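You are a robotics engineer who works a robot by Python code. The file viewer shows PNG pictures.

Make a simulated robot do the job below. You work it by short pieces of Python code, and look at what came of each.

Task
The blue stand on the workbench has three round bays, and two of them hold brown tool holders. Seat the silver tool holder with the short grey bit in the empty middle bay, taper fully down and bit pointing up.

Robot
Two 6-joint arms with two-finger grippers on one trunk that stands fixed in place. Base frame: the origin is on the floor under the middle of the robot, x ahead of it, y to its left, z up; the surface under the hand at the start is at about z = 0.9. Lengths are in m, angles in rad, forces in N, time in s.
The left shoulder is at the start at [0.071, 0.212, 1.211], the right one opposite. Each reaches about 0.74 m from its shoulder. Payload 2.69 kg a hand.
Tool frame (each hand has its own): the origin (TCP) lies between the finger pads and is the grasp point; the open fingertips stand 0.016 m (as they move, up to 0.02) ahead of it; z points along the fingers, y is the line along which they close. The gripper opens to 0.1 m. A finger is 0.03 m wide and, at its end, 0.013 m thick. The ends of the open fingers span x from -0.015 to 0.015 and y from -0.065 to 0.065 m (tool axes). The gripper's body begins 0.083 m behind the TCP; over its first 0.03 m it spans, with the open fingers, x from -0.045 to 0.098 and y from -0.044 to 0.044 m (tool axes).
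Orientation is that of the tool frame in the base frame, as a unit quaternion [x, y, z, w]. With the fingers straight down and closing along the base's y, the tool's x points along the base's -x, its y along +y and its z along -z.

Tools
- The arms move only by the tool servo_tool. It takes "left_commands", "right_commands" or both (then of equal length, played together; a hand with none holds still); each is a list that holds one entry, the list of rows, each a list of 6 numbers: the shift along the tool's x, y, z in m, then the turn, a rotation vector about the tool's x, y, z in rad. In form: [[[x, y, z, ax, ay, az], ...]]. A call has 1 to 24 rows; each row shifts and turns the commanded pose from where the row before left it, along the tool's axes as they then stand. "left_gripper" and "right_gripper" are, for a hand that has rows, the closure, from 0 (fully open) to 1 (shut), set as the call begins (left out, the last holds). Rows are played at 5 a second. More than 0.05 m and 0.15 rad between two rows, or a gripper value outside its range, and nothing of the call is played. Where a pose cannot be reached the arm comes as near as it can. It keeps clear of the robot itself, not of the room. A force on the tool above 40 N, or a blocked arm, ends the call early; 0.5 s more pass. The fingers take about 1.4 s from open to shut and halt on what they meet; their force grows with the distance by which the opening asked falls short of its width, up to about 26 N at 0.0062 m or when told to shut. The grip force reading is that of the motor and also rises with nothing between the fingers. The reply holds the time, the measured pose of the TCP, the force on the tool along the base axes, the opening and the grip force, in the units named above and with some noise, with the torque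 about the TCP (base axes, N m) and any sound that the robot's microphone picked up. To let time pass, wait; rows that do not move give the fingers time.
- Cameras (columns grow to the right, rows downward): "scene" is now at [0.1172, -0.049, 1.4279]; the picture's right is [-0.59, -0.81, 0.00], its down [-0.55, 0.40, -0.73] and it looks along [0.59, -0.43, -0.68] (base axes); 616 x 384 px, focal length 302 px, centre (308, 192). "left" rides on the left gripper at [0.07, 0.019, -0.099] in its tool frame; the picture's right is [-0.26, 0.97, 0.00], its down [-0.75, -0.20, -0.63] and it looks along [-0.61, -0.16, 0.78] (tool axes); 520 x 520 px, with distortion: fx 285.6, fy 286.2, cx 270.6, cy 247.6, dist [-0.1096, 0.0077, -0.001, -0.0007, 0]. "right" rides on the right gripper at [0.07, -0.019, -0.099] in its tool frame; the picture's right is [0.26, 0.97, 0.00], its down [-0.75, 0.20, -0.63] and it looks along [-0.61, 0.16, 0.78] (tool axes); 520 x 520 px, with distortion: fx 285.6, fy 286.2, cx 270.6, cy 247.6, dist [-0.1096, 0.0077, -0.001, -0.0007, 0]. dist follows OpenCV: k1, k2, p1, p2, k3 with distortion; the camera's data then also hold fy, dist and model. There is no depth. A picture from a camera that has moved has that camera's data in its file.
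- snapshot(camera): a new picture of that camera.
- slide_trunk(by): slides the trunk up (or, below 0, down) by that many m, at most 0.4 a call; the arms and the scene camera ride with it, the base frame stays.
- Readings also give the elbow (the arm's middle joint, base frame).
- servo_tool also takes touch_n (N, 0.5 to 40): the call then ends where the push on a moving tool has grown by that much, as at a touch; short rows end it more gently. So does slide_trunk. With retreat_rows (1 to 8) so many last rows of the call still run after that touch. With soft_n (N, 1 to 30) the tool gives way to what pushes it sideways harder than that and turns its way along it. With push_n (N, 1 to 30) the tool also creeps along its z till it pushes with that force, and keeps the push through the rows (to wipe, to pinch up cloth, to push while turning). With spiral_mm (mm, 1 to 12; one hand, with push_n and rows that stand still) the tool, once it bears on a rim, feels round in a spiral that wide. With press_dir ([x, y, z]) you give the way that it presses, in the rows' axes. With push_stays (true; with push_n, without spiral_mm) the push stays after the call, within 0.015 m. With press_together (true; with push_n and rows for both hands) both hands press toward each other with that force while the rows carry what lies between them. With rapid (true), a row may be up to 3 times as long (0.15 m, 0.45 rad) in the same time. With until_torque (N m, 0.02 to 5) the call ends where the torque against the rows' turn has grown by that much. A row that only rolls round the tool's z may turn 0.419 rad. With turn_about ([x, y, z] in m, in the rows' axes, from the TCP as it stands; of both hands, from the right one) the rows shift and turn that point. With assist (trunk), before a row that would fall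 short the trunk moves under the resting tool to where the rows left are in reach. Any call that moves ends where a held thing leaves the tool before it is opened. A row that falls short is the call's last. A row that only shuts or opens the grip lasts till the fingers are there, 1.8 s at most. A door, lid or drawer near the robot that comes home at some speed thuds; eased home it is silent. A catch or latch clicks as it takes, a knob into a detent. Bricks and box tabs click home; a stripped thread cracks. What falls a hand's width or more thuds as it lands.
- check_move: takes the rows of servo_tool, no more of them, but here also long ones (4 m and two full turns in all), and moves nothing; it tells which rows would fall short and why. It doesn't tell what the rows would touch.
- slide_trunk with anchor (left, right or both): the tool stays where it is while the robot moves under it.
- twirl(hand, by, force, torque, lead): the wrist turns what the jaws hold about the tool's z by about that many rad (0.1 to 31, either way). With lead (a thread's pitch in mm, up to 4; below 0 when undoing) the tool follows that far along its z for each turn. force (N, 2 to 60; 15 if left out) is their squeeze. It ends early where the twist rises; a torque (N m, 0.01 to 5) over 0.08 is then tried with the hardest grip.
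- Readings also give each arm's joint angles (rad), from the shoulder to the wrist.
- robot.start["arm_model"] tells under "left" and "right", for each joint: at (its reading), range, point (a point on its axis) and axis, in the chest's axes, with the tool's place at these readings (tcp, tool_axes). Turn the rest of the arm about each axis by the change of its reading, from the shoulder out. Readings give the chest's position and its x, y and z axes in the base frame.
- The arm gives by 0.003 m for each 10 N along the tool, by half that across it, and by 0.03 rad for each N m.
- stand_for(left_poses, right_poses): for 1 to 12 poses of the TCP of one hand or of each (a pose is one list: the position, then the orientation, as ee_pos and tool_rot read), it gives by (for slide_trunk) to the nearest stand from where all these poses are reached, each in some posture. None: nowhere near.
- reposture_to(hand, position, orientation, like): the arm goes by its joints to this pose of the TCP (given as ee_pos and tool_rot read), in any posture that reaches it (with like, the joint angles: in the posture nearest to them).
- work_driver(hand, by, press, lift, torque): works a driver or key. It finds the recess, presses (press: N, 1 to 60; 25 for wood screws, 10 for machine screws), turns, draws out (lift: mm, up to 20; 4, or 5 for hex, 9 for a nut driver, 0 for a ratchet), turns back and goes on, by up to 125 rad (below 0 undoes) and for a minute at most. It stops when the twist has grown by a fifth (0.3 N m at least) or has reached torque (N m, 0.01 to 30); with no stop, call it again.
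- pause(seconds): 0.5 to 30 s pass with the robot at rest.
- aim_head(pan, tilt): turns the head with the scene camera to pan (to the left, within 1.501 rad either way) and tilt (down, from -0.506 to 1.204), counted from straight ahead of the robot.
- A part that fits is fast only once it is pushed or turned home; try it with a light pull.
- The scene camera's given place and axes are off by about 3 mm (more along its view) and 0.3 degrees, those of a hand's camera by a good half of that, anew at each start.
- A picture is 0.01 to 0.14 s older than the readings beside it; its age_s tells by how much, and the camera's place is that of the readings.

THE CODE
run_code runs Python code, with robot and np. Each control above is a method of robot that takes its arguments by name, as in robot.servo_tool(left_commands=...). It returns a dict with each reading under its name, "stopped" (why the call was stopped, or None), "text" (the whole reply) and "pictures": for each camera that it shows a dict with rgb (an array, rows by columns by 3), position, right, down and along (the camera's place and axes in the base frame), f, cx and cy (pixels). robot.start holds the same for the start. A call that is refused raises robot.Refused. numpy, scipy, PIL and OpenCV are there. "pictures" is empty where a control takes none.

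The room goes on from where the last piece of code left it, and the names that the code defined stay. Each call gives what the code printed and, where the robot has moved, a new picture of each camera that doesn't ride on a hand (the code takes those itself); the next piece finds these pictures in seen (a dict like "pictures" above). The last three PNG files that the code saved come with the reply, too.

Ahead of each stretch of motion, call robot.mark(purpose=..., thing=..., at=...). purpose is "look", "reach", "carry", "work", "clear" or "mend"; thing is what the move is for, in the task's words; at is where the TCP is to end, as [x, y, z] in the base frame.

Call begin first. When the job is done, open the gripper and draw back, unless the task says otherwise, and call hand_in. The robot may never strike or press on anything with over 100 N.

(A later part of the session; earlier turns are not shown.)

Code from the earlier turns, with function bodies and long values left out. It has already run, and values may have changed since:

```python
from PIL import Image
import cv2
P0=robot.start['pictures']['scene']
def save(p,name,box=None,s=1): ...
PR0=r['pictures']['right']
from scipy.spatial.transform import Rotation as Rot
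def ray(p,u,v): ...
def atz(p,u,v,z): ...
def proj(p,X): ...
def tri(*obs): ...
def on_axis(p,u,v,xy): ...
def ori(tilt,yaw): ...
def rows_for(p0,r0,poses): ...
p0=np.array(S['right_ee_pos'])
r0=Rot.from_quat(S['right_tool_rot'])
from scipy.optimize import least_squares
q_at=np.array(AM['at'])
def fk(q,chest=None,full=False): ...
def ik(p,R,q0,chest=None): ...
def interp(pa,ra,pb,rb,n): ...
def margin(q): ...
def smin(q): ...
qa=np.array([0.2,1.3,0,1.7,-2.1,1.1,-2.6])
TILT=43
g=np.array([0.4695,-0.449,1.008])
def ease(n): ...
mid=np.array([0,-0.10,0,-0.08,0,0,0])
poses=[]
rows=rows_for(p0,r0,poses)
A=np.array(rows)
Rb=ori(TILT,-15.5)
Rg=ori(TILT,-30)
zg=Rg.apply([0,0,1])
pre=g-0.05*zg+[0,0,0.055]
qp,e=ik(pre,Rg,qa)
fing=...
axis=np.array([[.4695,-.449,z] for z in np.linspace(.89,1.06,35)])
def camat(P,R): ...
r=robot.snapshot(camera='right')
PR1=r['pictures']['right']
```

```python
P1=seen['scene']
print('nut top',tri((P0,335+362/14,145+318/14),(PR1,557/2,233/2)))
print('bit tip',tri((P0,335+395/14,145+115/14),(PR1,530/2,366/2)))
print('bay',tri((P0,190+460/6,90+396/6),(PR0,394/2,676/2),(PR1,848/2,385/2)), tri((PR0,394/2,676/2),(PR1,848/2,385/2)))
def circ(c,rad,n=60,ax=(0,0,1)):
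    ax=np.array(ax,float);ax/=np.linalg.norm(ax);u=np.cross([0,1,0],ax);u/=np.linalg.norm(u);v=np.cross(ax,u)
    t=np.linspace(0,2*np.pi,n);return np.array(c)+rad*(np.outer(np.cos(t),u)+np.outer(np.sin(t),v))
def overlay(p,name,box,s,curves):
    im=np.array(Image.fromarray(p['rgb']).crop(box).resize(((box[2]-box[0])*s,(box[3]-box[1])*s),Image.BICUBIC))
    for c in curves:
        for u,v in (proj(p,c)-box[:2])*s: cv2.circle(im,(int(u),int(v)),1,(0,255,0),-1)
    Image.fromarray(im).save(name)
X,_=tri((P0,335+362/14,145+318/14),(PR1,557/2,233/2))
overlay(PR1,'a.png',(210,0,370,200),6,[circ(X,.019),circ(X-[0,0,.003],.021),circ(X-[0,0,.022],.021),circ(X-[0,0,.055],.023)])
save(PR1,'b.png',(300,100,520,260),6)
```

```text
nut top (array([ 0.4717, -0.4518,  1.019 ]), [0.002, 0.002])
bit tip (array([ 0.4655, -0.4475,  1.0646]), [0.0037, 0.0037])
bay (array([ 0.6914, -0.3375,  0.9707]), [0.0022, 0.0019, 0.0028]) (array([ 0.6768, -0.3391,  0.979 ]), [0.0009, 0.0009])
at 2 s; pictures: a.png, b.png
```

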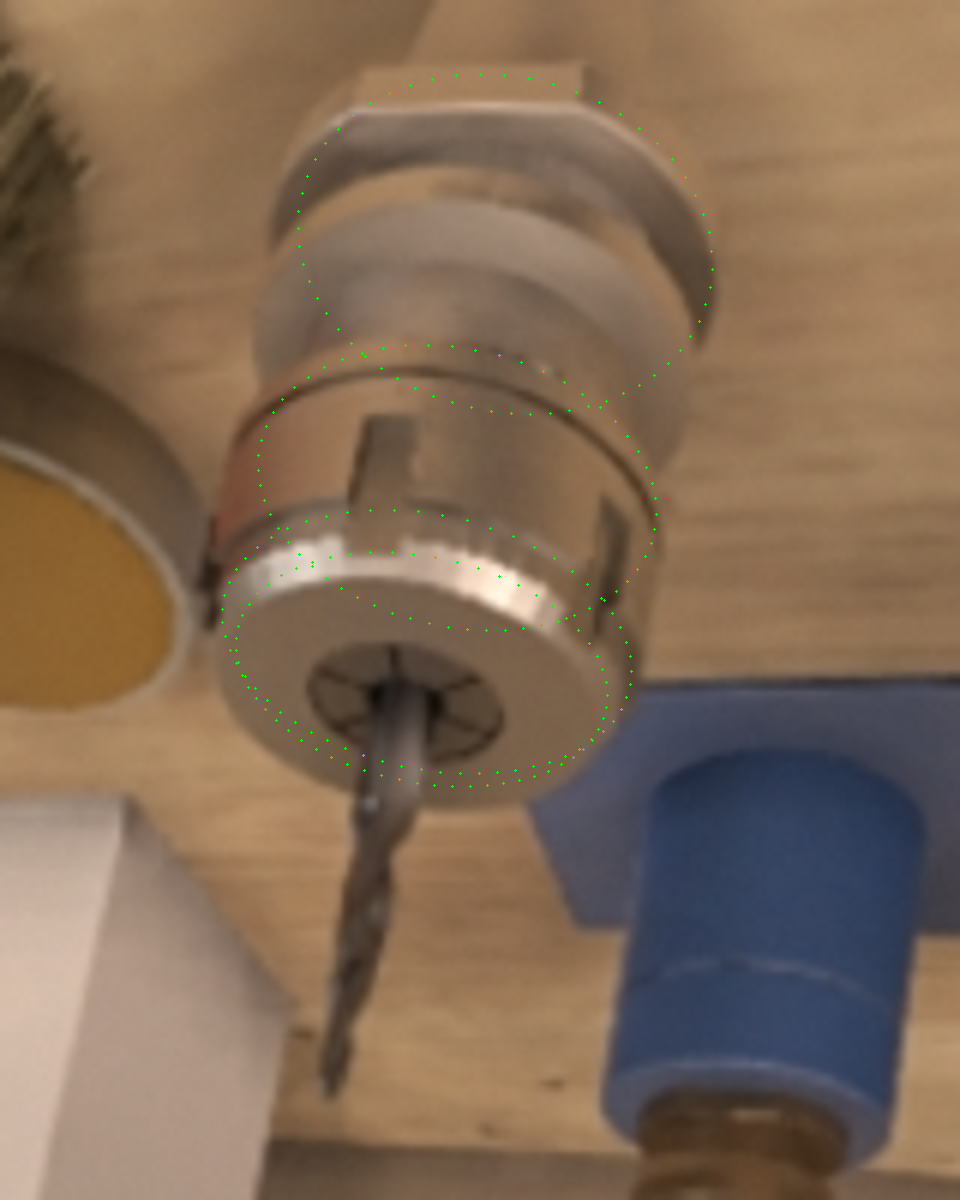

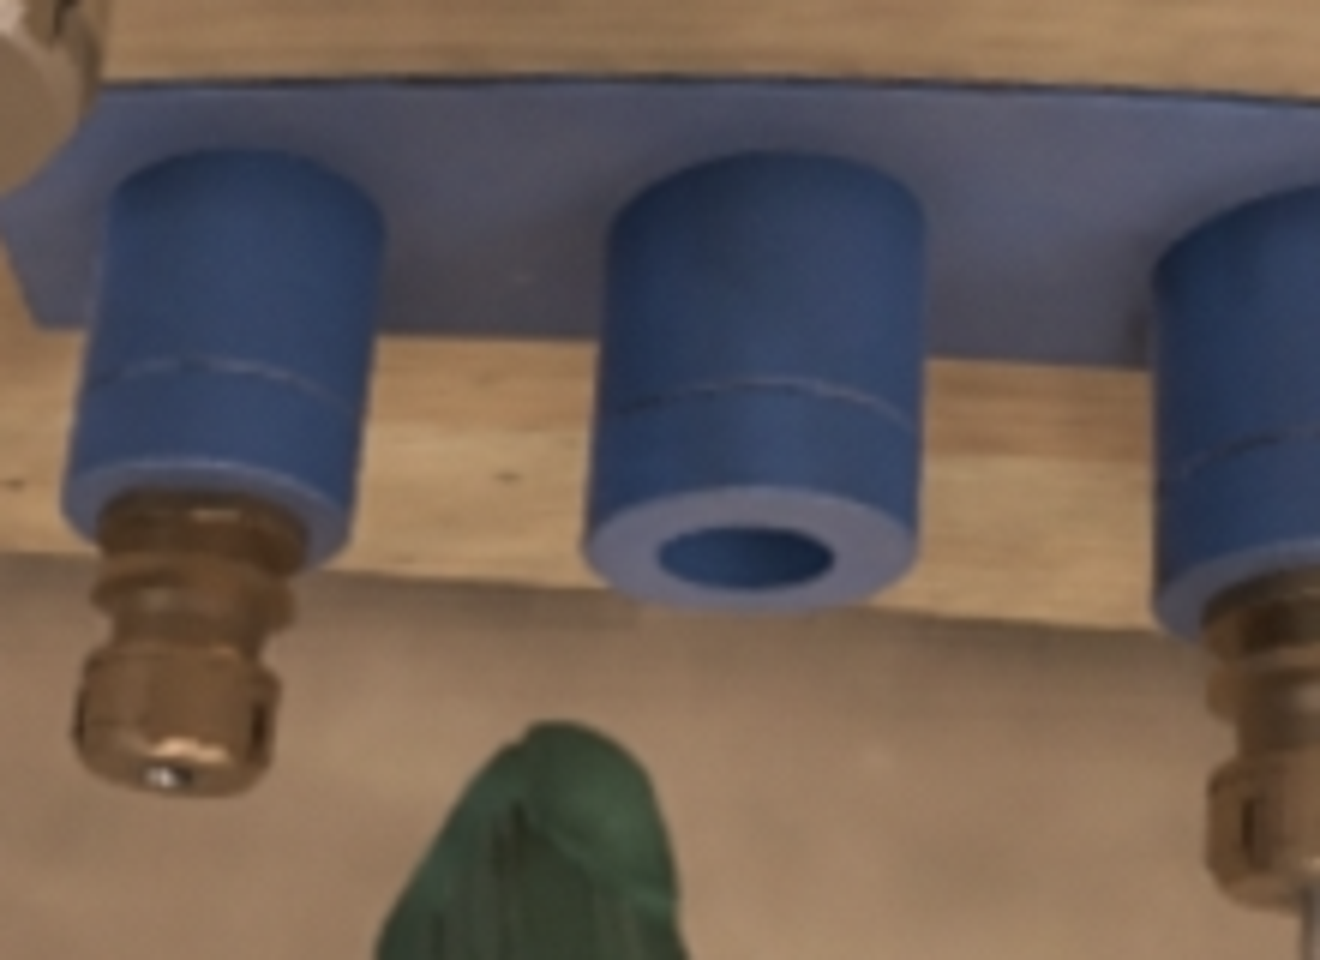

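```python
r=robot.snapshot(camera='right'); PR1b=r['pictures']['right']
for p in (PR1,PR1b): print({k:v for k,v in p.items() if k in('position','right','down','along','age_s')})
print(camat(pre,Rg)['position'],camat(pre,Rg)['along'])
a=cv2.cvtColor(PR1['rgb'],cv2.COLOR_RGB2GRAY).astype(np.float32);b=cv2.cvtColor(PR1b['rgb'],cv2.COLOR_RGB2GRAY).astype(np.float32)
print(cv2.phaseCorrelate(a[:200,200:400],b[:200,200:400]))
print(r.keys())
save(PR1b,'a.png',(0,0,520,300),3)
save(P1,'b.png',(180,40,480,250),5)
save(PR0,'c.png',(0,200,300,440),5)
```

```text
{'position': array([ 0.3294, -0.3892,  1.1249]), 'right': array([ 0.3195,  0.9312, -0.1757]), 'down': array([0.2024, 0.1141, 0.9727]), 'along': array([ 0.9257, -0.3463, -0.152 ]), 'age_s': 0.04}
{'position': array([ 0.3294, -0.3892,  1.1249]), 'right': array([ 0.3195,  0.9312, -0.1757]), 'down': array([0.2024, 0.1141, 0.9727]), 'along': array([ 0.9257, -0.3463, -0.152 ]), 'age_s': 0.04}
[ 0.3269 -0.3894  1.1253] [ 0.9256 -0.3471 -0.151 ]
((-0.012275814046574851, -0.013424633948901032), 0.9783615827560425)
dict_keys(['stopped', 'text', 'taken', 'pictures'])
at 2 s; pictures: a.png, b.png, c.png
```

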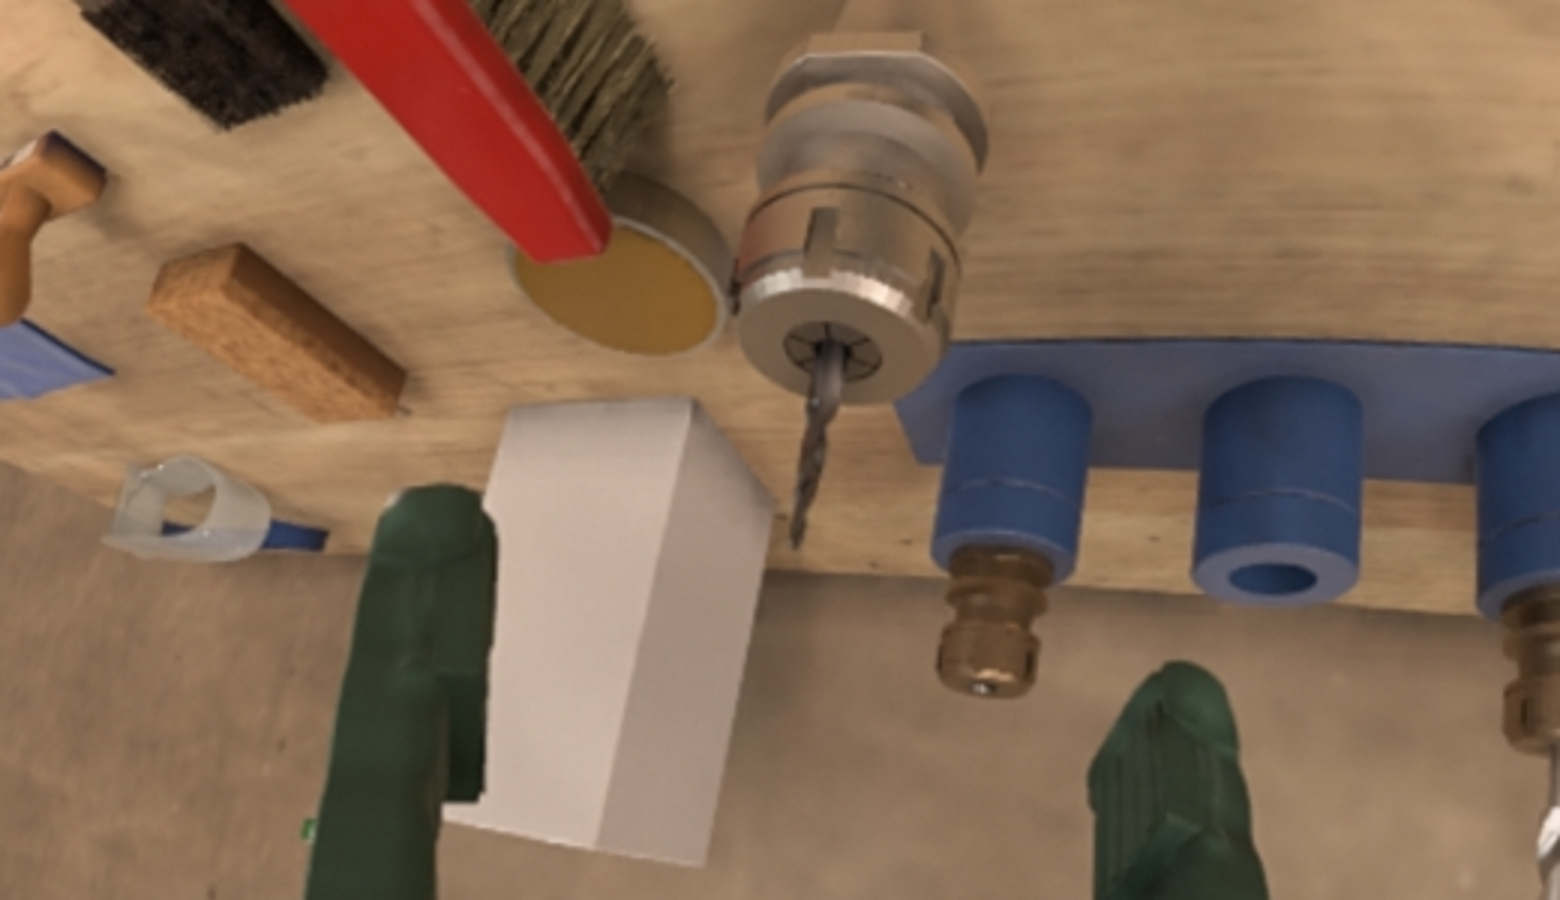

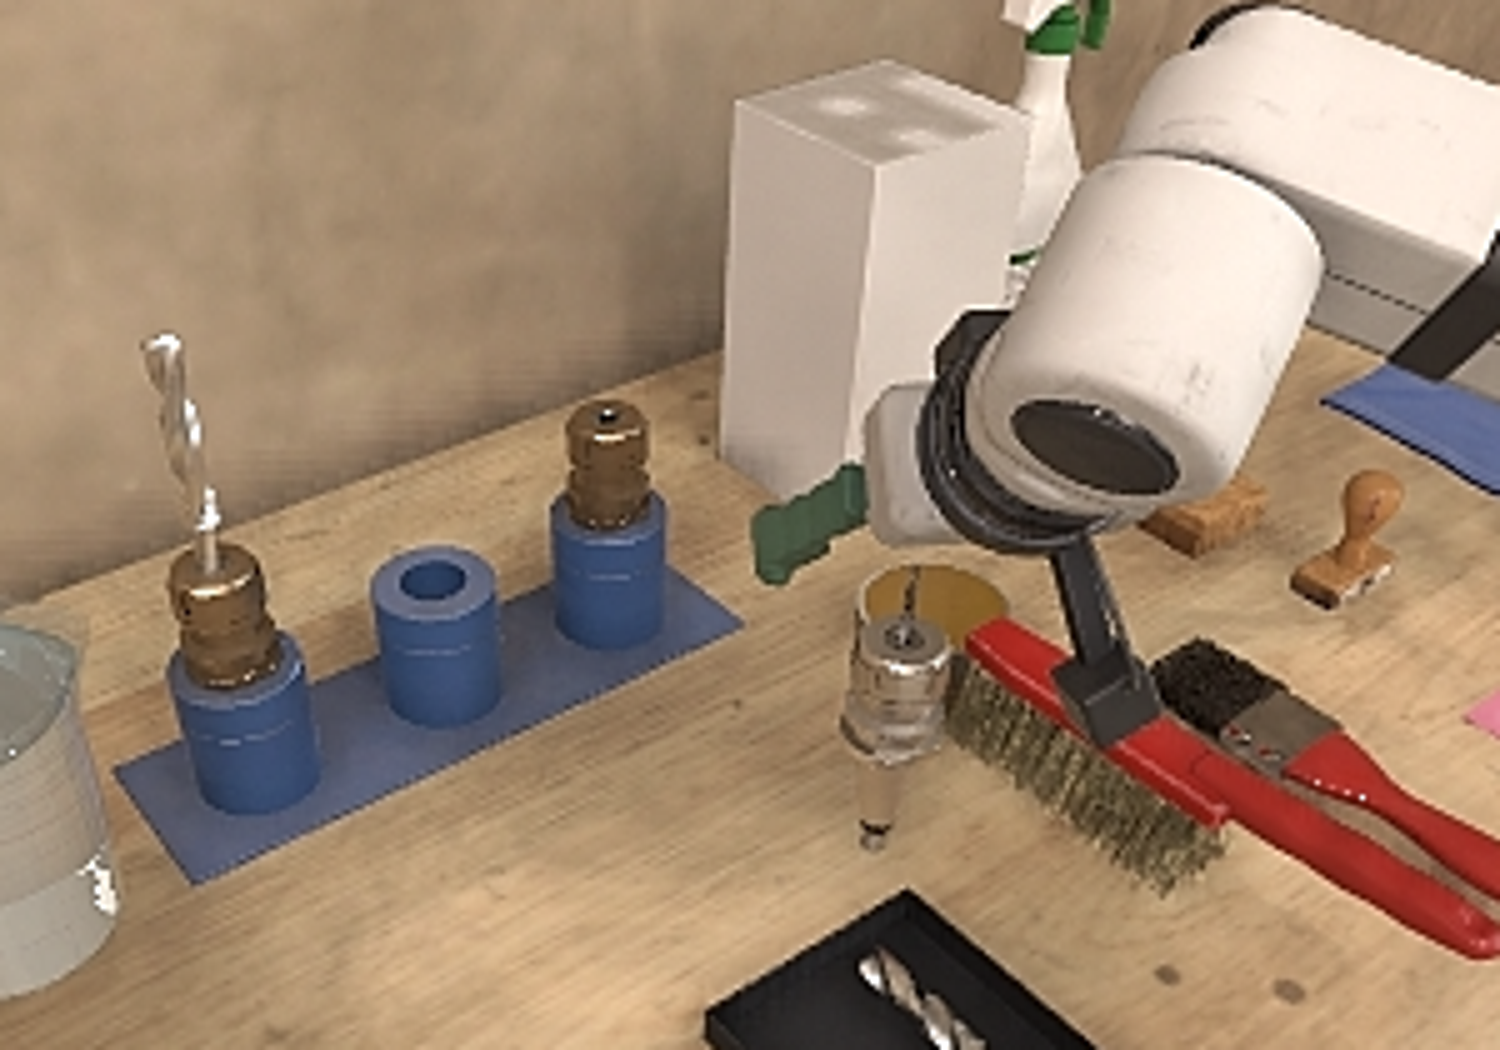

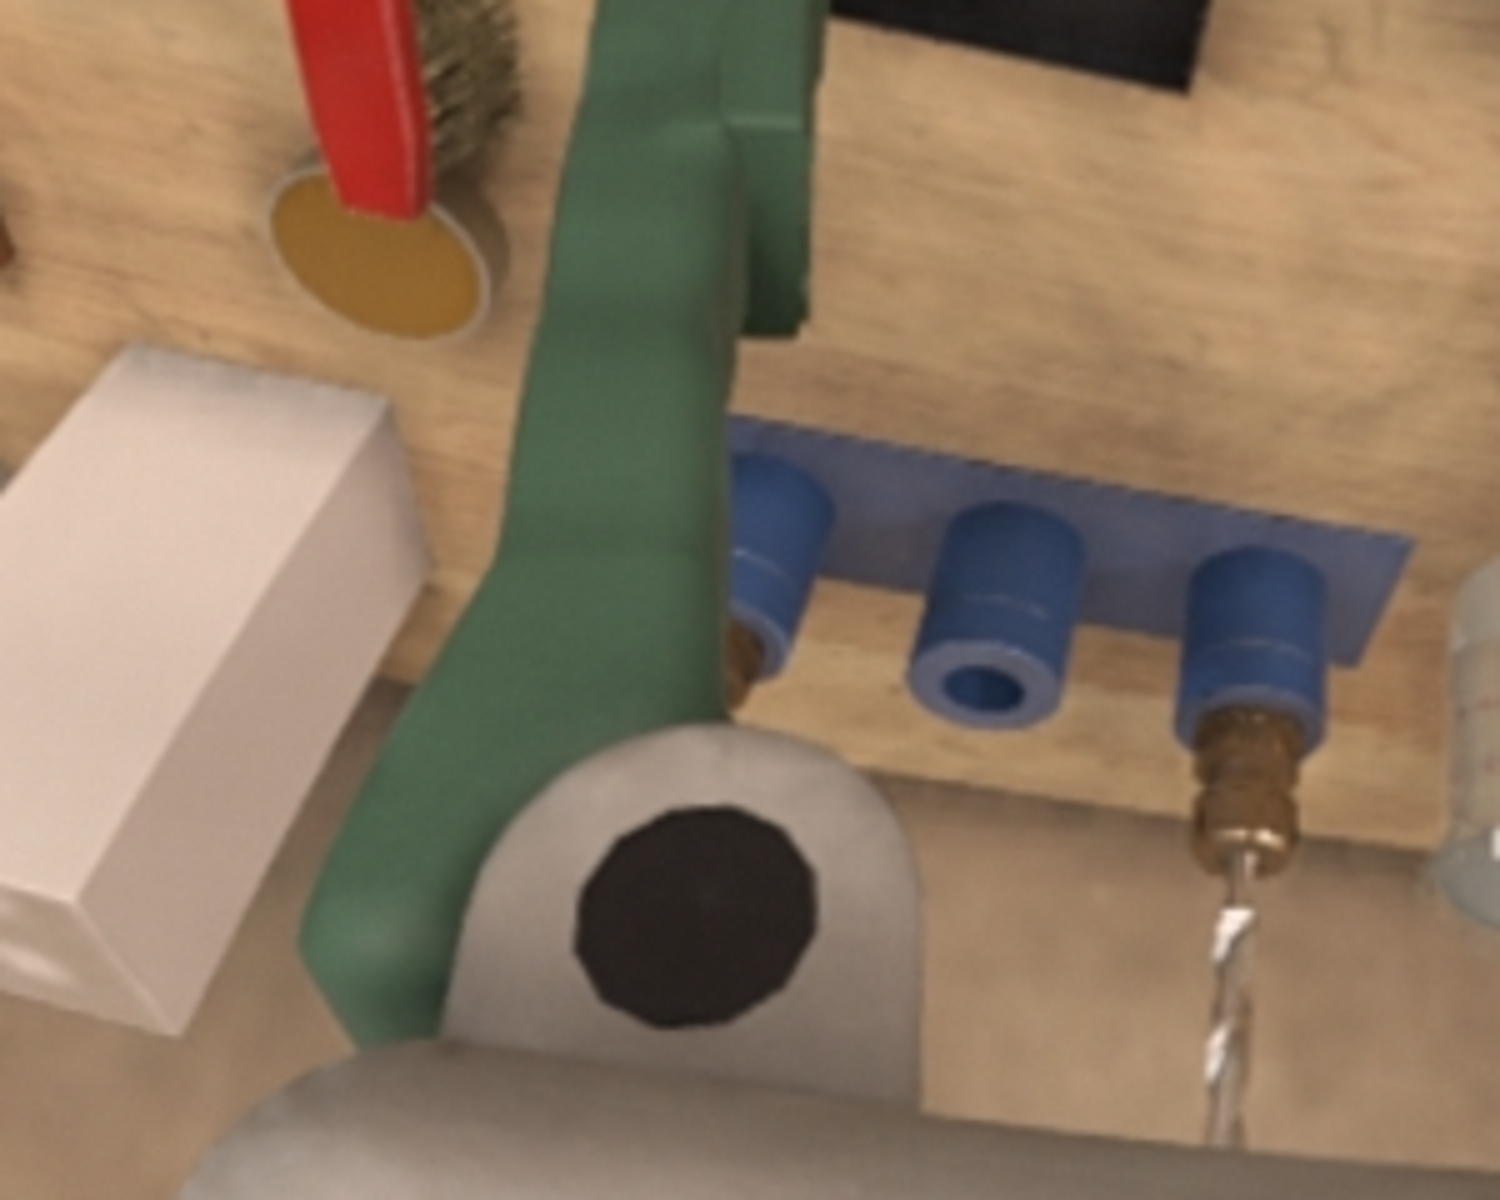

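```python
s5=lambda u,v:(180+u/5,40+v/5); s6=lambda u,v:(190+u/6,90+v/6); s25=lambda u,v:(u/2.5,v/2.5)
a5=lambda u,v:(u/5,200+v/5); a2=lambda u,v:(u/2,v/2); b3=lambda u,v:(u/3,v/3)
cams={'S':P1,'A':PR0,'B':PR1}
pts={'bt1':dict(S=s5(877,166),A=a5(78,903),B=b3(598,849)),
'bt2':dict(S=s5(737,102),A=a5(179,1036),B=b3(705,866)),
'bb1':dict(S=s6(948,345),A=a5(386,400),B=b3(694,398)),
'bb2':dict(S=s5(721,457),A=a5(431,578),B=b3(774,508)),
'bb3':dict(S=s6(1110,270),A=a5(130,345),B=b3(510,408)),
'bay':dict(S=s5(434,579),A=a5(984,688),B=b3(1273,578)),
'rb':dict(S=s5(607,417),B=b3(984,688)),
'lb':dict(S=s5(212,568),A=a5(1243,853)),
'pl1':dict(S=s5(195,884),A=a5(1415,538)),
'pl2':dict(S=s5(114,772),A=a5(1358,667)),
'nut':dict(S=s5(903,637),B=b3(833,352)),
'k1':dict(S=s5(1167,974),A=a2(241,255)),
'k2':dict(S=s5(1289,991),A=a2(189,188)),
'k3':dict(S=s25(1102,649),A=a2(250,139)),
'k4':dict(S=s25(794,851),A=a2(688,294)),
'k5':dict(S=s25(511,693),A=a2(694,545)),
'tray':dict(S=s25(803,607),A=a5(1189,96))}
def adj(p,e):
    M=np.c_[p['right'],p['down'],p['along']];c=dict(p)
    c['position']=p['position']+M@e[:3];M2=M@Rot.from_rotvec(e[3:6]).as_matrix()
    c['right'],c['down'],c['along']=M2.T;return c
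def ba(cams,pts,flat=('bb1','bb2','bb3','k1','k2','k3','k4','k5')):
    names=list(pts);hk=[k for k in cams if k!='S']
    X0=np.array([tri(*[(cams[c],*uv) for c,uv in pts[n].items()])[0] for n in names])
    o=13+6*len(hk)
    def get(x):
        C={'S':adj(cams['S'],x[:6])}
        for i,k in enumerate(hk):C[k]=adj(cams[k],x[6:12]+x[13+6*i:19+6*i])
        return C,dict(zip(names,x[o:].reshape(-1,3)))
    def f(x):
        C,X=get(x);res=[]
        for n in names:
            for c,uv in pts[n].items(): res+=list((proj(C[c],X[n])[0]-uv)/0.4)
        res+=[(X[n][2]-x[12])/0.0007 for n in flat]
        res+=list(x[:6]/[.003,.003,.005,.005,.005,.005])+list(x[6:12]/[.0018,.0018,.003,.0035,.0035,.003])
        res+=list(x[13:o]/np.tile([.0007]*3+[.0015]*3,len(hk)))
        return np.array(res)
    s=least_squares(f,np.r_[np.zeros(12),.889,np.zeros(o-13),X0.ravel()],x_scale=1e-3)
    C,X=get(s.x);sd=np.sqrt(np.diag(np.linalg.inv(s.jac.T@s.jac)))
    print('cost',s.cost,'scene',s.x[:6],'hand',s.x[6:12],'table',s.x[12]);print(s.x[13:o])
    for i,n in enumerate(names):print(n,X[n],sd[o+3*i:o+3*i+3],[np.round(proj(C[c],X[n])[0]-uv,1).tolist() for c,uv in pts[n].items()])
    return C,X,s.x
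C,XX,xe=ba(cams,pts)
X=XX['nut']
overlay(C['B'],'a.png',(210,0,370,200),6,[circ(X,.019),circ(X-[0,0,.003],.021),circ(X-[0,0,.020],.021),circ(X-[0,0,.052],.025),np.linspace(X,X+[0,0,.045],10)])
```

```text
cost 21.65747369965835 scene [ 0.0043 -0.0015 -0.0048  0.0009  0.0032  0.0011] hand [ 0.0001  0.0008 -0.0012  0.0016  0.0009 -0.0008] table 0.9026606995885097
[ 0.0002  0.0006  0.0001 -0.0005  0.0001 -0.0004 -0.0002 -0.0005 -0.0002
  0.0008  0.0001  0.0002]
bt1 [ 0.6667 -0.6088  1.1298] [0.0031 0.0027 0.002 ] [[-0.2, 0.4], [-0.1, 0.3], [-0.1, -0.0]]
bt2 [ 0.7833 -0.611   1.1293] [0.0042 0.003  0.0022] [[-0.1, 0.2], [0.2, 0.2], [-0.3, -0.1]]
bb1 [ 0.665  -0.6101  0.9026] [0.0041 0.0035 0.0036] [[-0.1, -0.0], [0.4, 0.1], [-0.3, 0.1]]
bb2 [ 0.7866 -0.6119  0.9029] [0.0052 0.0037 0.0036] [[-0.4, -1.0], [-0.5, -1.0], [0.6, -0.1]]
bb3 [ 0.6653 -0.7264  0.9028] [0.0041 0.0046 0.0036] [[-0.3, 0.4], [-0.3, -0.1], [0.1, 0.1]]
bay [ 0.6799 -0.338   0.9775] [0.0033 0.0021 0.0028] [[0.1, 0.3], [-0.1, 0.4], [0.0, -0.1]]
rb [ 0.6811 -0.4482  1.0341] [0.0037 0.0021 0.0025] [[0.1, -0.2], [0.1, -0.1]]
lb [ 0.6808 -0.2274  1.0311] [0.0042 0.0023 0.0031] [[0.0, 0.1], [-0.0, 0.1]]
pl1 [ 0.6296 -0.1689  0.9021] [0.0042 0.0025 0.0042] [[0.0, 0.1], [-0.0, 0.1]]
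pl2 [ 0.7268 -0.168   0.9035] [0.0051 0.0026 0.0044] [[-0.1, -0.3], [0.1, -0.3]]
nut [ 0.4601 -0.4477  1.0293] [0.003  0.0022 0.0028] [[0.0, -0.0], [0.0, -0.0]]
k1 [ 0.3199 -0.4981  0.9026] [0.0018 0.0026 0.0036] [[0.3, 0.2], [0.0, 0.2]]
k2 [ 0.2813 -0.5337  0.9027] [0.0017 0.0028 0.0036] [[0.3, 0.3], [-0.1, 0.3]]
k3 [ 0.2426 -0.4917  0.9026] [0.0017 0.0025 0.0036] [[0.5, 0.2], [0.1, 0.3]]
k4 [ 0.2677 -0.1856  0.9025] [0.0019 0.0021 0.0036] [[-0.1, -0.3], [0.2, -0.2]]
k5 [ 0.495  -0.0781  0.9026] [0.0029 0.0027 0.0036] [[0.1, 0.1], [0.0, 0.1]]
tray [ 0.4158 -0.3085  0.9206] [0.0025 0.002  0.0039] [[-0.2, -0.4], [0.1, -0.4]]
at 2 s; pictures: a.png
```

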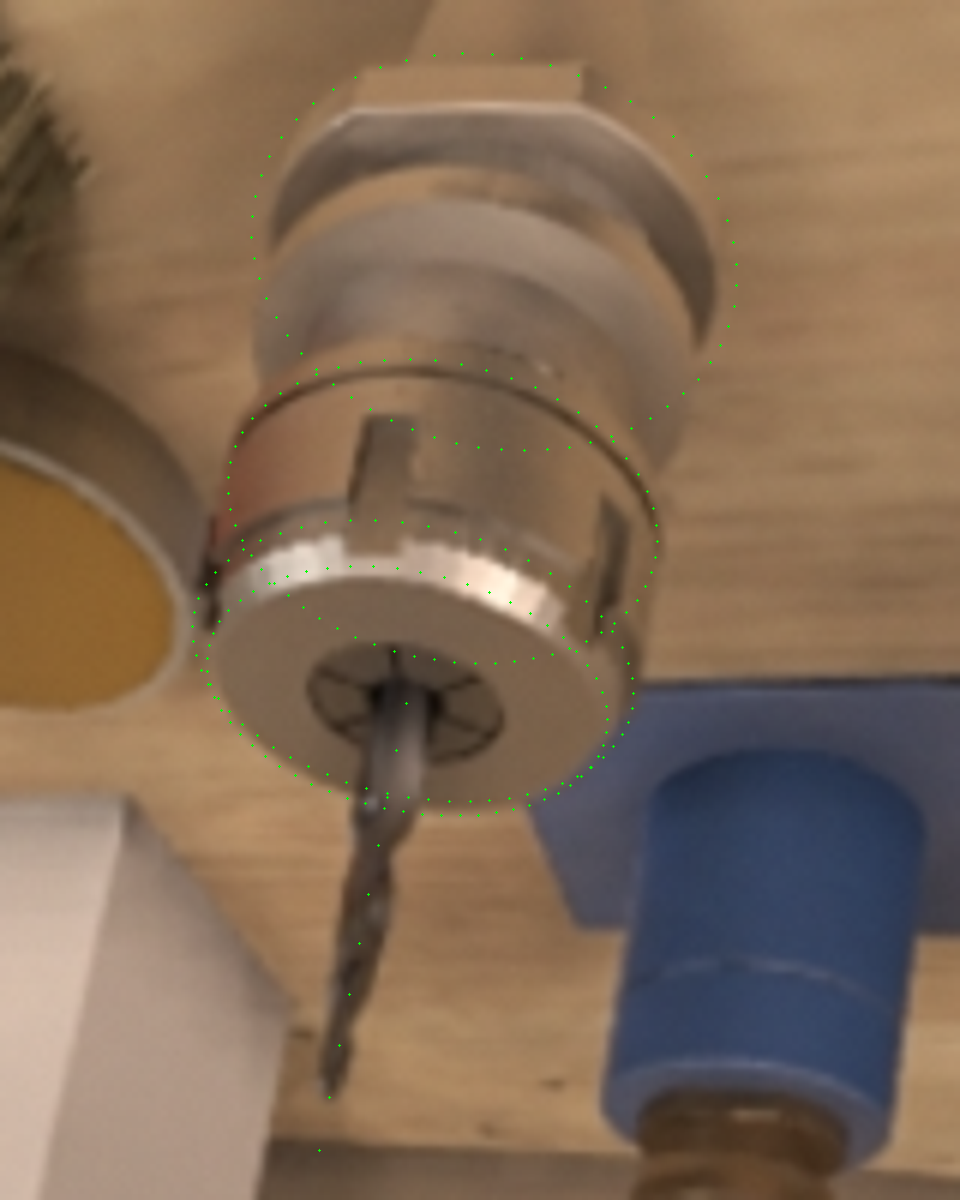

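```python
cmd=[pre.copy(),Rg]
def brief(r):
    print({k:r[k] for k in('stopped','clock','right_ee_pos','right_tool_rot','right_force','right_ft_torque','right_finger_gap','right_gripper_force','right_joint angles','chest position') if k in r})
    ex=[l for l in r['text'].split('\n') if not l.startswith(('left_','right_','clock','chest','trunk','head'))]
    if ex:print(ex)
def play(poses,check=True,**kw):
    rows=rows_for(cmd[0],cmd[1],poses)
    if check:
        t=robot.check_move(right_commands=[rows])['text']
        if 'every row' not in t: print(t); return None
    r=robot.servo_tool(right_commands=[rows],**kw)
    cmd[0],cmd[1]=np.array(poses[-1][0],float),poses[-1][1]
    brief(r);print('err',np.array(r['right_ee_pos'])-cmd[0],(Rot.from_quat(r['right_tool_rot'])*cmd[1].inv()).as_rotvec())
    return r
def line(p,R,n):
    return [(cmd[0]+(np.array(p)-cmd[0])*s,cmd[1]*Rot.from_rotvec((cmd[1].inv()*R).as_rotvec()*s)) for s in ease(n)]
g=np.array([0.461,-0.448,1.018])
near=g+(pre-g)*0.28
Rb=ori(TILT,-15.5)
print(robot.check_move(right_commands=[rows_for(pre,Rg,[(g,Rg),(g+[0.02,0.01,0.1],Rg),([0.681,-0.338,1.115],Rb),([0.681,-0.338,1.015],Rb)])])['text'])
robot.mark(purpose='reach',thing='silver tool holder',at=[float(x) for x in g])
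r2=play(line(near,Rg,5),right_gripper=0.25)
PR2=robot.snapshot(camera='right')['pictures']['right']
print(Rot.from_quat(r2['right_tool_rot']).inv().apply(PR2['position']-r2['right_ee_pos']))
overlay(adj(PR2,xe[6:12]),'a.png',(110,0,420,360),4,[circ(X,.019),circ(X-[0,0,.020],.021),np.linspace(X-[0,0,.127],X+[0,0,.04],20)])
```

```text
every row is in reach
{'stopped': None, 'clock': 3.3, 'right_ee_pos': [0.4549, -0.4432, 1.0391], 'right_tool_rot': [0.241, 0.898, -0.095, 0.355], 'right_force': [-0.8, 0.6, 0.7], 'right_ft_torque': [-0.01, 0.03, 0.02], 'right_finger_gap': 0.0749, 'right_gripper_force': 0.0, 'right_joint angles': [0.206, 1.384, 0.0, 1.948, -2.276, 1.374, -2.19], 'chest position': [0.0004, 0.0006, 1.2111]}
["right joints allow a turn about the tool's z of: [5.061, -0.698]"]
err [-0.0002  0.0003 -0.0017] [-0.0007 -0.0022 -0.0006]
[ 0.0686 -0.0188 -0.0989]
at 3 s; pictures: scene, a.png
```

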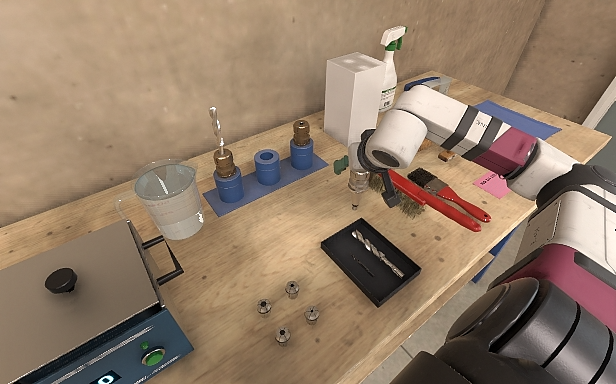

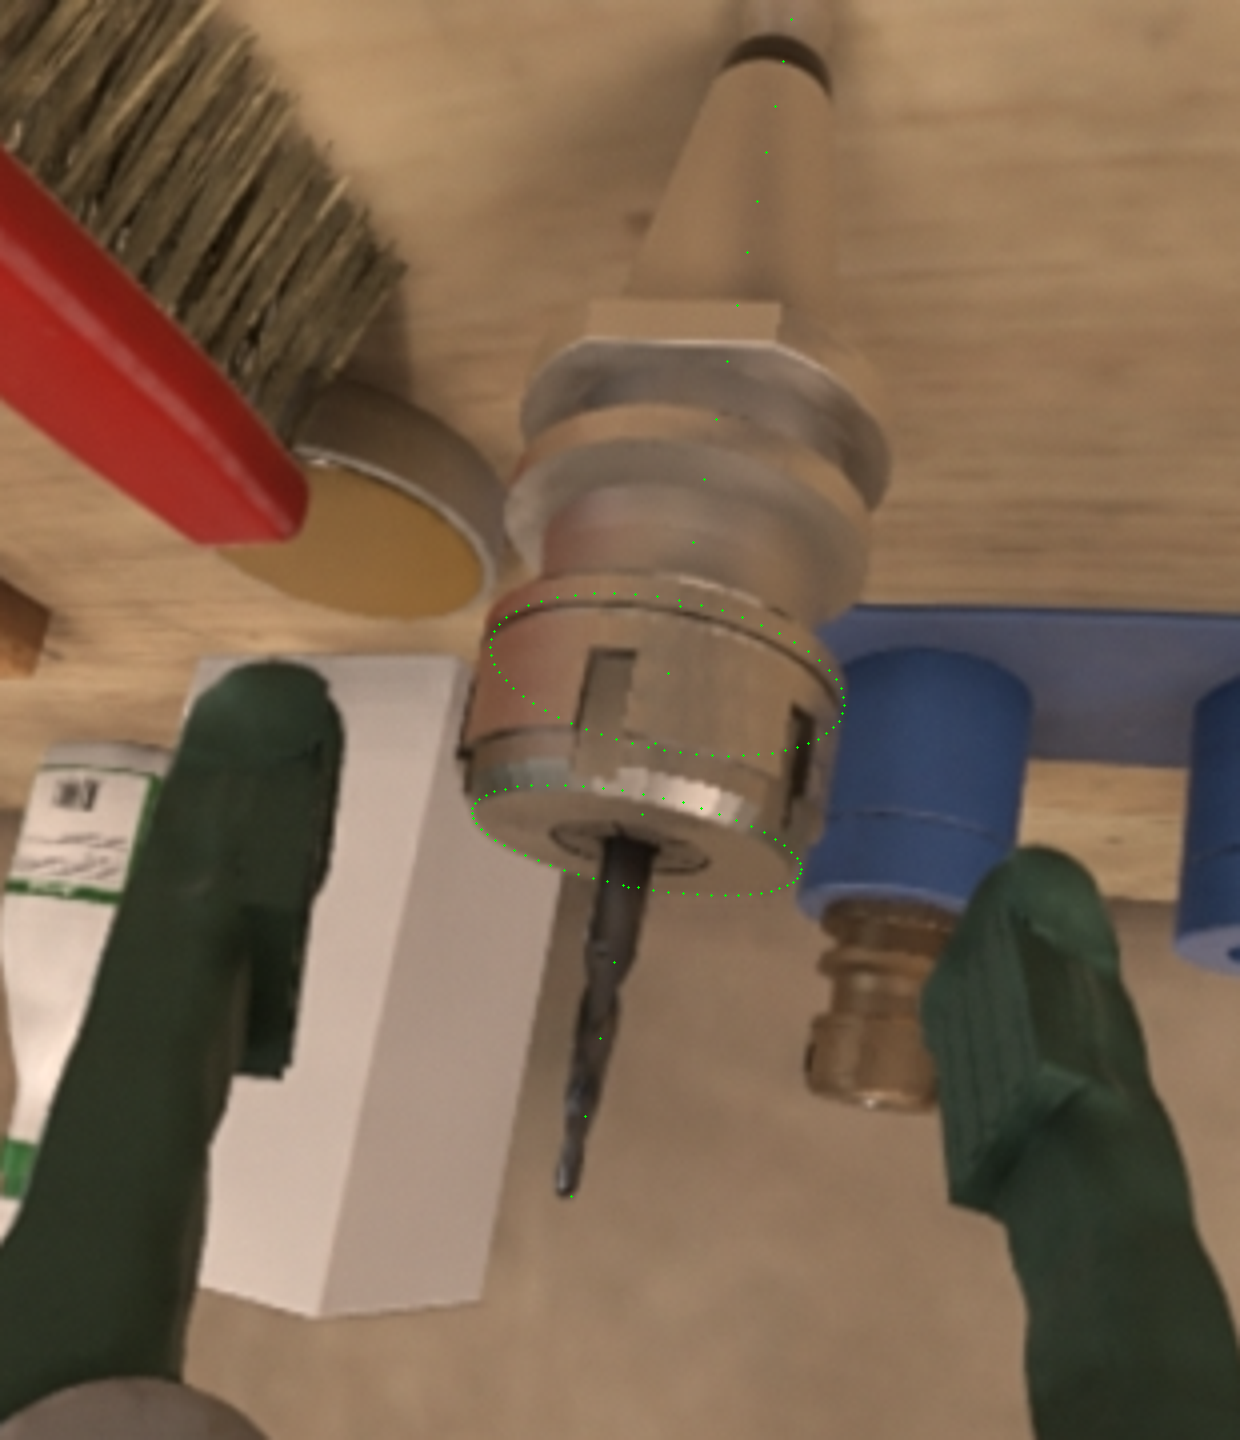

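```python
c4=lambda u,v:(110+u/4,v/4)
cams['C']=PR2
pts['nut']['C']=c4(630,846);pts['bt1']['C']=c4(320,1317);pts['bt2']['C']=c4(480,1299);pts['bb1']['C']=c4(456,656);pts['bb3']['C']=c4(200,660);pts['rb']['C']=c4(871,1103)
pts['tip']=dict(B=b3(796,548),C=c4(564,1196))
C,XX,xe=ba(cams,pts)
R2=Rot.from_quat(r2['right_tool_rot'])
d=[R2.inv().apply(ray(PR2,*c4(*uv))[1]) for uv in((283,1078),(950,1202))]
d=[x/np.hypot(x[0],x[2]) for x in d];print(d);k=0.075/(d[1][1]-d[0][1]);print('mid of pads from cam',k*(d[0]+d[1])/2)
o,dn=ray(PR2,*c4(630,846));dist=np.linalg.norm(XX['nut']-C['C']['position'])
print('nut from cam (tool axes)',R2.inv().apply(dn*dist))
print('nut by TCP',np.array(r2['right_ee_pos'])+R2.apply([.07,-.019,-.099])+dn*dist)
```

```text
cost 23.514604747472465 scene [ 0.0044 -0.0011 -0.005   0.0009  0.0036  0.0012] hand [ 0.0003  0.0007 -0.0012  0.002   0.0003 -0.0008] table 0.9019294182495621
[ 0.0001  0.0005  0.0001 -0.0004  0.     -0.0003 -0.0005 -0.0005 -0.0003
  0.0008  0.      0.0001  0.0004  0.0001  0.0001 -0.0001  0.      0.    ]
bt1 [ 0.6662 -0.6092  1.1297] [0.0024 0.0024 0.0018] [[-0.1, 0.4], [-0.2, 0.2], [-0.2, 0.0], [0.2, -0.0]]
bt2 [ 0.7833 -0.6113  1.129 ] [0.0033 0.0026 0.002 ] [[-0.2, 0.2], [0.3, 0.2], [-0.1, -0.0], [-0.3, -0.0]]
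bb1 [ 0.6652 -0.6111  0.9017] [0.0035 0.0032 0.003 ] [[-0.0, 0.0], [0.4, 0.0], [-0.4, -0.1], [0.0, 0.2]]
bb2 [ 0.7871 -0.6128  0.9022] [0.0045 0.0034 0.0031] [[-0.4, -1.0], [-0.5, -1.0], [0.6, -0.1]]
bb3 [ 0.6657 -0.7275  0.9021] [0.0035 0.0041 0.003 ] [[-0.4, 0.3], [-0.3, -0.1], [0.1, 0.2], [-0.1, -0.2]]
bay [ 0.6799 -0.3384  0.9771] [0.003  0.002  0.0025] [[0.1, 0.3], [-0.1, 0.4], [0.0, -0.1]]
rb [ 0.6814 -0.4488  1.0337] [0.003  0.002  0.0021] [[0.1, -0.3], [0.0, -0.1], [0.1, 0.0]]
lb [ 0.681  -0.2277  1.0305] [0.0038 0.0022 0.0028] [[0.0, 0.1], [-0.0, 0.1]]
pl1 [ 0.6298 -0.1692  0.9013] [0.0038 0.0024 0.0038] [[0.0, 0.1], [-0.0, 0.1]]
pl2 [ 0.7272 -0.1683  0.9027] [0.0047 0.0025 0.004 ] [[-0.0, -0.3], [0.1, -0.3]]
nut [ 0.4596 -0.4478  1.0293] [0.0019 0.0018 0.0019] [[0.0, -0.0], [0.2, 0.0], [-0.1, -0.0]]
k1 [ 0.3197 -0.4987  0.9019] [0.0017 0.0024 0.0031] [[0.2, 0.2], [0.0, 0.2]]
k2 [ 0.2811 -0.5343  0.9019] [0.0016 0.0026 0.0031] [[0.2, 0.3], [-0.1, 0.2]]
k3 [ 0.2424 -0.4923  0.9019] [0.0016 0.0024 0.0031] [[0.5, 0.2], [0.0, 0.3]]
k4 [ 0.2675 -0.1857  0.9018] [0.0019 0.002  0.003 ] [[-0.1, -0.3], [0.2, -0.2]]
k5 [ 0.495  -0.0782  0.9019] [0.0025 0.0026 0.0031] [[0.1, 0.1], [0.0, 0.1]]
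tray [ 0.4157 -0.3088  0.9201] [0.0022 0.002  0.0035] [[-0.2, -0.5], [0.1, -0.4]]
tip [ 0.4592 -0.4476  1.0692] [0.0018 0.0017 0.0017] [[-0.2, -0.0], [0.2, 0.0]]
[array([-0.7157, -0.1229,  0.6984]), array([-0.7161,  0.4913,  0.698 ])]
mid of pads from cam [-0.0874  0.0225  0.0853]
nut from cam (tool axes) [-0.067   0.0166  0.1116]
nut by TCP [ 0.4593 -0.4485  1.0279]
at 3 s; pictures: none, as the robot has not moved
```

```python
a=Image.fromarray(PR2['rgb']).crop((130,155,210,295)).resize((640,1120),Image.BICUBIC)
b=Image.fromarray(PR2['rgb']).crop((325,195,405,335)).resize((640,1120),Image.BICUBIC)
im=np.hstack([a,b]).astype(float);Image.fromarray((255*(im/255)**.55).astype(np.uint8)).save('a.png')
a=Image.fromarray(PR0['rgb']).crop((100,150,180,290)).resize((640,1120),Image.BICUBIC)
b=Image.fromarray(PR0['rgb']).crop((350,200,430,340)).resize((640,1120),Image.BICUBIC)
im=np.hstack([a,b]).astype(float);Image.fromarray((255*(im/255)**.7).astype(np.uint8)).save('b.png')
```

```text
at 3 s; pictures: a.png, b.png
```

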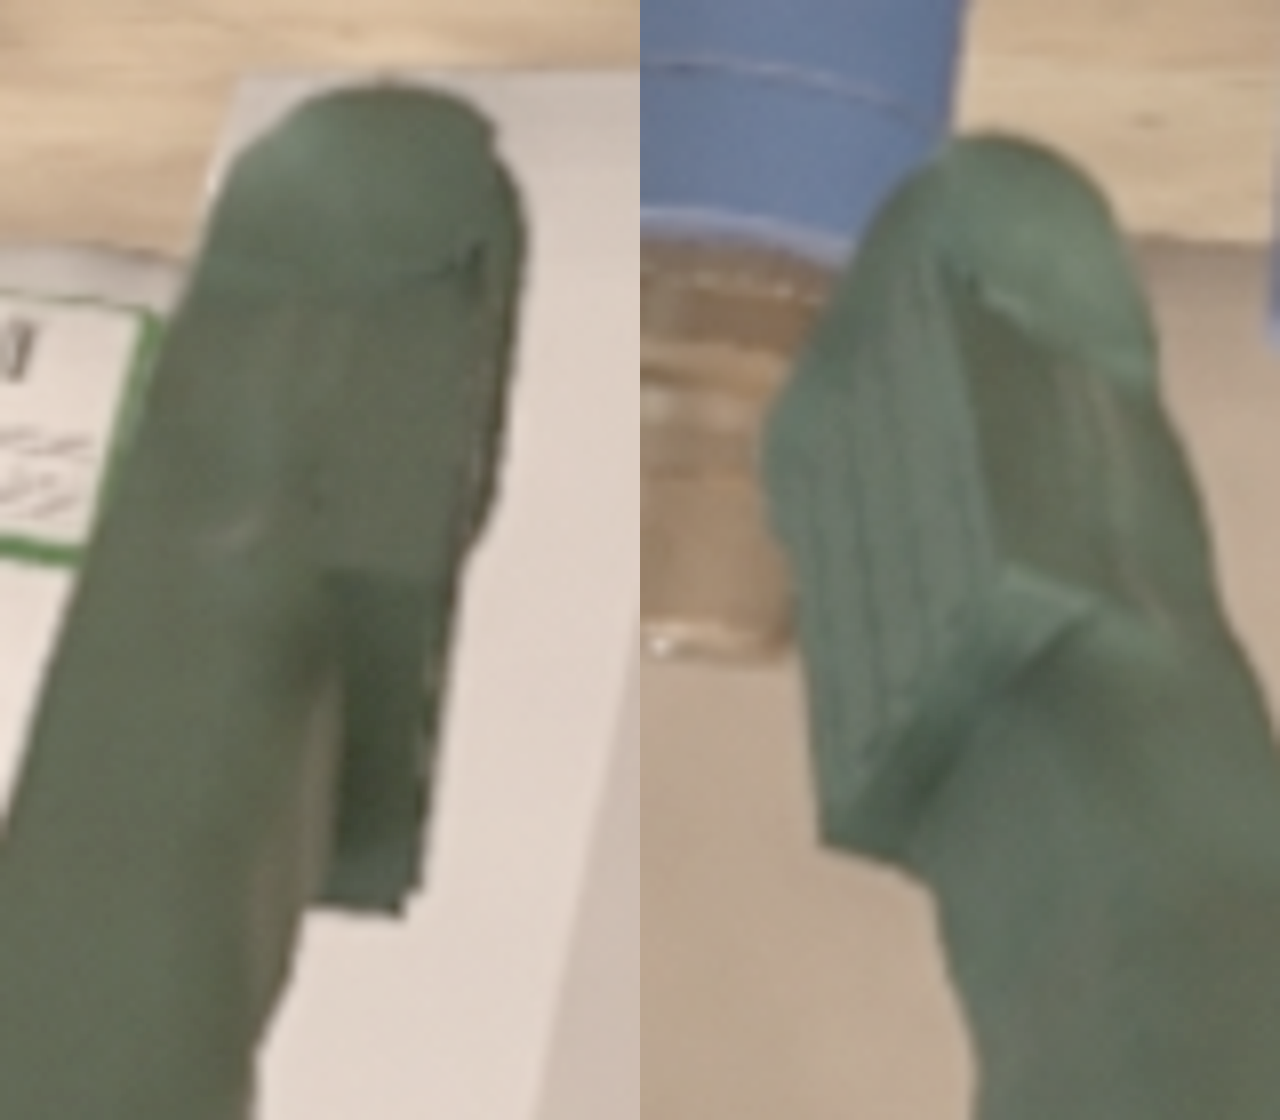

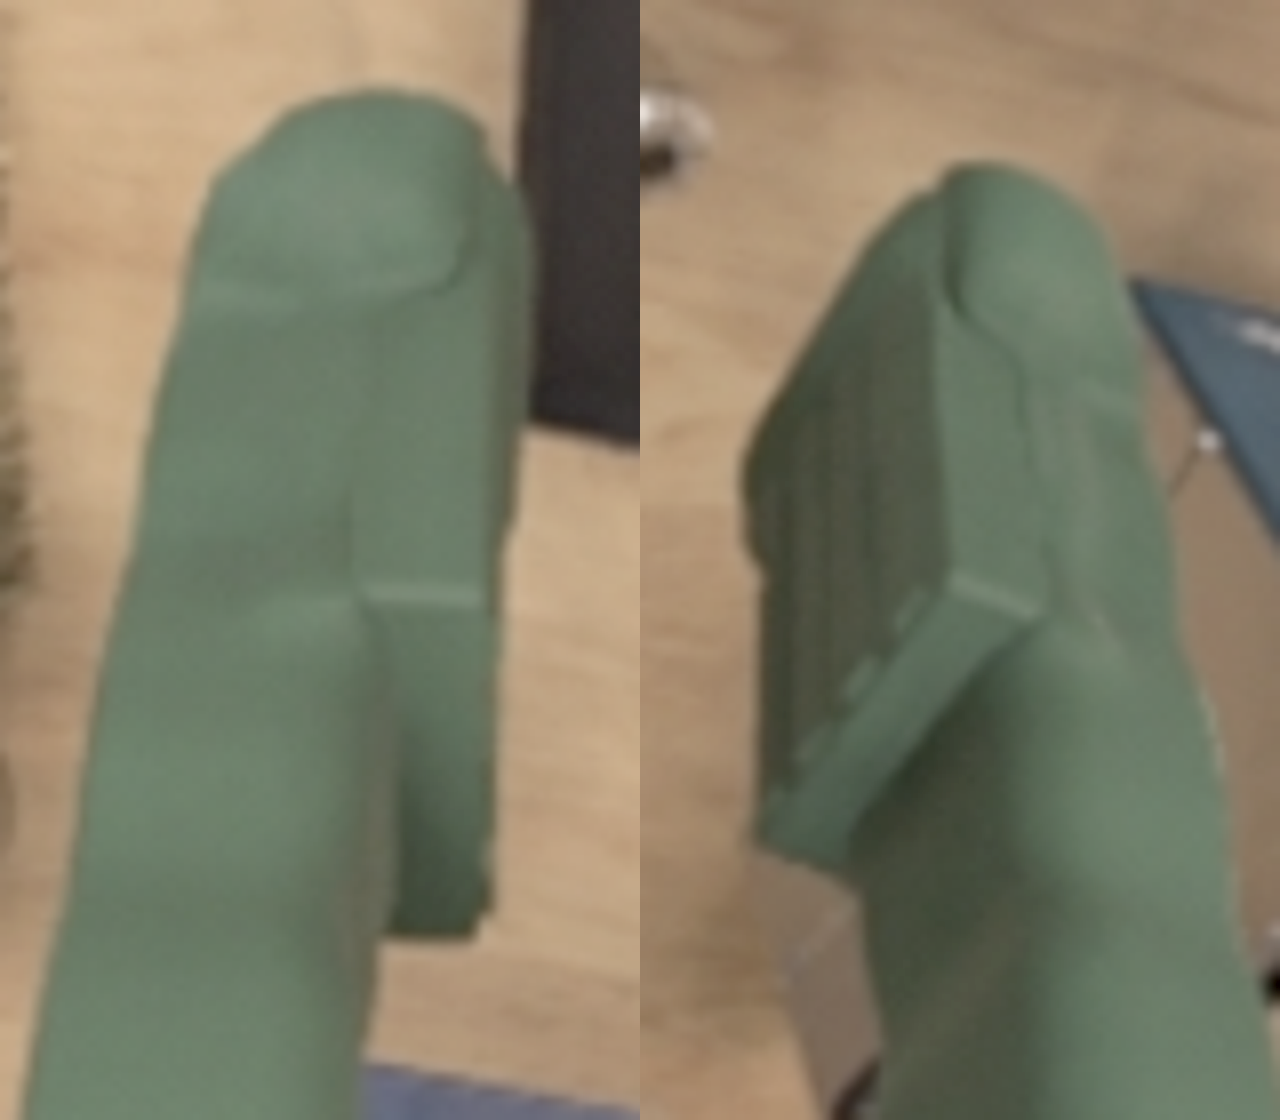

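```python
for p,R,gap,oL,oR,prs in [(PR2,R2,.0749,(130,155),(325,195),[((455,578),(1000,565)),((415,912),(820,843))]),(PR0,r0,.1001,(100,150),(350,200),[((487,597),(955,575)),((486,937),(760,845))])]:
    for L,Rr in prs:
        d=[R.inv().apply(ray(p,oL[0]+L[0]/8,oL[1]+L[1]/8)[1]),R.inv().apply(ray(p,oR[0]+(Rr[0]-640)/8,oR[1]+Rr[1]/8)[1])]
        d=[x/np.hypot(x[0],x[2]) for x in d];k=gap/(d[1][1]-d[0][1]);print(d,k*(d[0]+d[1])/2)
```

```text
[array([-0.6075, -0.132 ,  0.7943]), array([-0.6072,  0.5577,  0.7945])] [-0.066   0.0231  0.0863]
[array([-0.714 , -0.1195,  0.7001]), array([-0.7158,  0.4912,  0.6984])] [-0.0877  0.0228  0.0857]
[array([-0.6174, -0.2201,  0.7866]), array([-0.618 ,  0.6441,  0.7862])] [-0.0716  0.0246  0.0911]
[array([-0.7215, -0.1911,  0.6924]), array([-0.725 ,  0.5646,  0.6888])] [-0.0958  0.0247  0.0915]
at 3 s; pictures: none, as the robot has not moved
```

```python
g=np.array([0.4588,-0.4496,1.018])
cmd[0]=np.array(r2['right_ee_pos'])
robot.mark(purpose='reach',thing='silver tool holder',at=[float(x) for x in g])
r3=play(line(g,Rg,3),right_gripper=0.42)
PR3=robot.snapshot(camera='right')['pictures']['right'];save(PR3,'a.png',(110,0,420,400),3)
if r3['stopped'] is None and np.linalg.norm(np.array(r3['right_ee_pos'])-g)<0.0025:
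    r4=play([(g,Rg)],right_gripper=1.0)
    PR4=robot.snapshot(camera='right')['pictures']['right'];save(PR4,'b.png',(110,0,420,400),3)
```

```text
{'stopped': None, 'clock': 4.2, 'right_ee_pos': [0.4597, -0.4487, 1.0187], 'right_tool_rot': [0.241, 0.899, -0.095, 0.354], 'right_force': [0.0, -0.2, 0.1], 'right_ft_torque': [0.04, 0.01, -0.03], 'right_finger_gap': 0.0578, 'right_gripper_force': 0.1, 'right_joint angles': [0.178, 1.325, 0.0, 1.913, -2.332, 1.34, -2.225], 'chest position': [0.0006, 0.0007, 1.2111]}
["right joints allow a turn about the tool's z of: [5.236, -0.698]"]
err [0.0009 0.0009 0.0007] [-0.0001  0.0003 -0.0003]
{'stopped': None, 'clock': 5.4, 'right_ee_pos': [0.4602, -0.4482, 1.0191], 'right_tool_rot': [0.24, 0.899, -0.093, 0.355], 'right_force': [0.0, -0.3, 0.6], 'right_ft_torque': [0.03, -0.03, 0.01], 'right_finger_gap': 0.0396, 'right_gripper_force': 25.9, 'right_joint angles': [0.18, 1.325, 0.0, 1.913, -2.332, 1.34, -2.225], 'chest position': [0.0005, 0.0009, 1.2111]}
["right joints allow a turn about the tool's z of: [5.236, -0.698]"]
err [0.0014 0.0014 0.0011] [ 0.0023 -0.0023  0.0031]
at 5 s; pictures: scene, a.png, b.png
```

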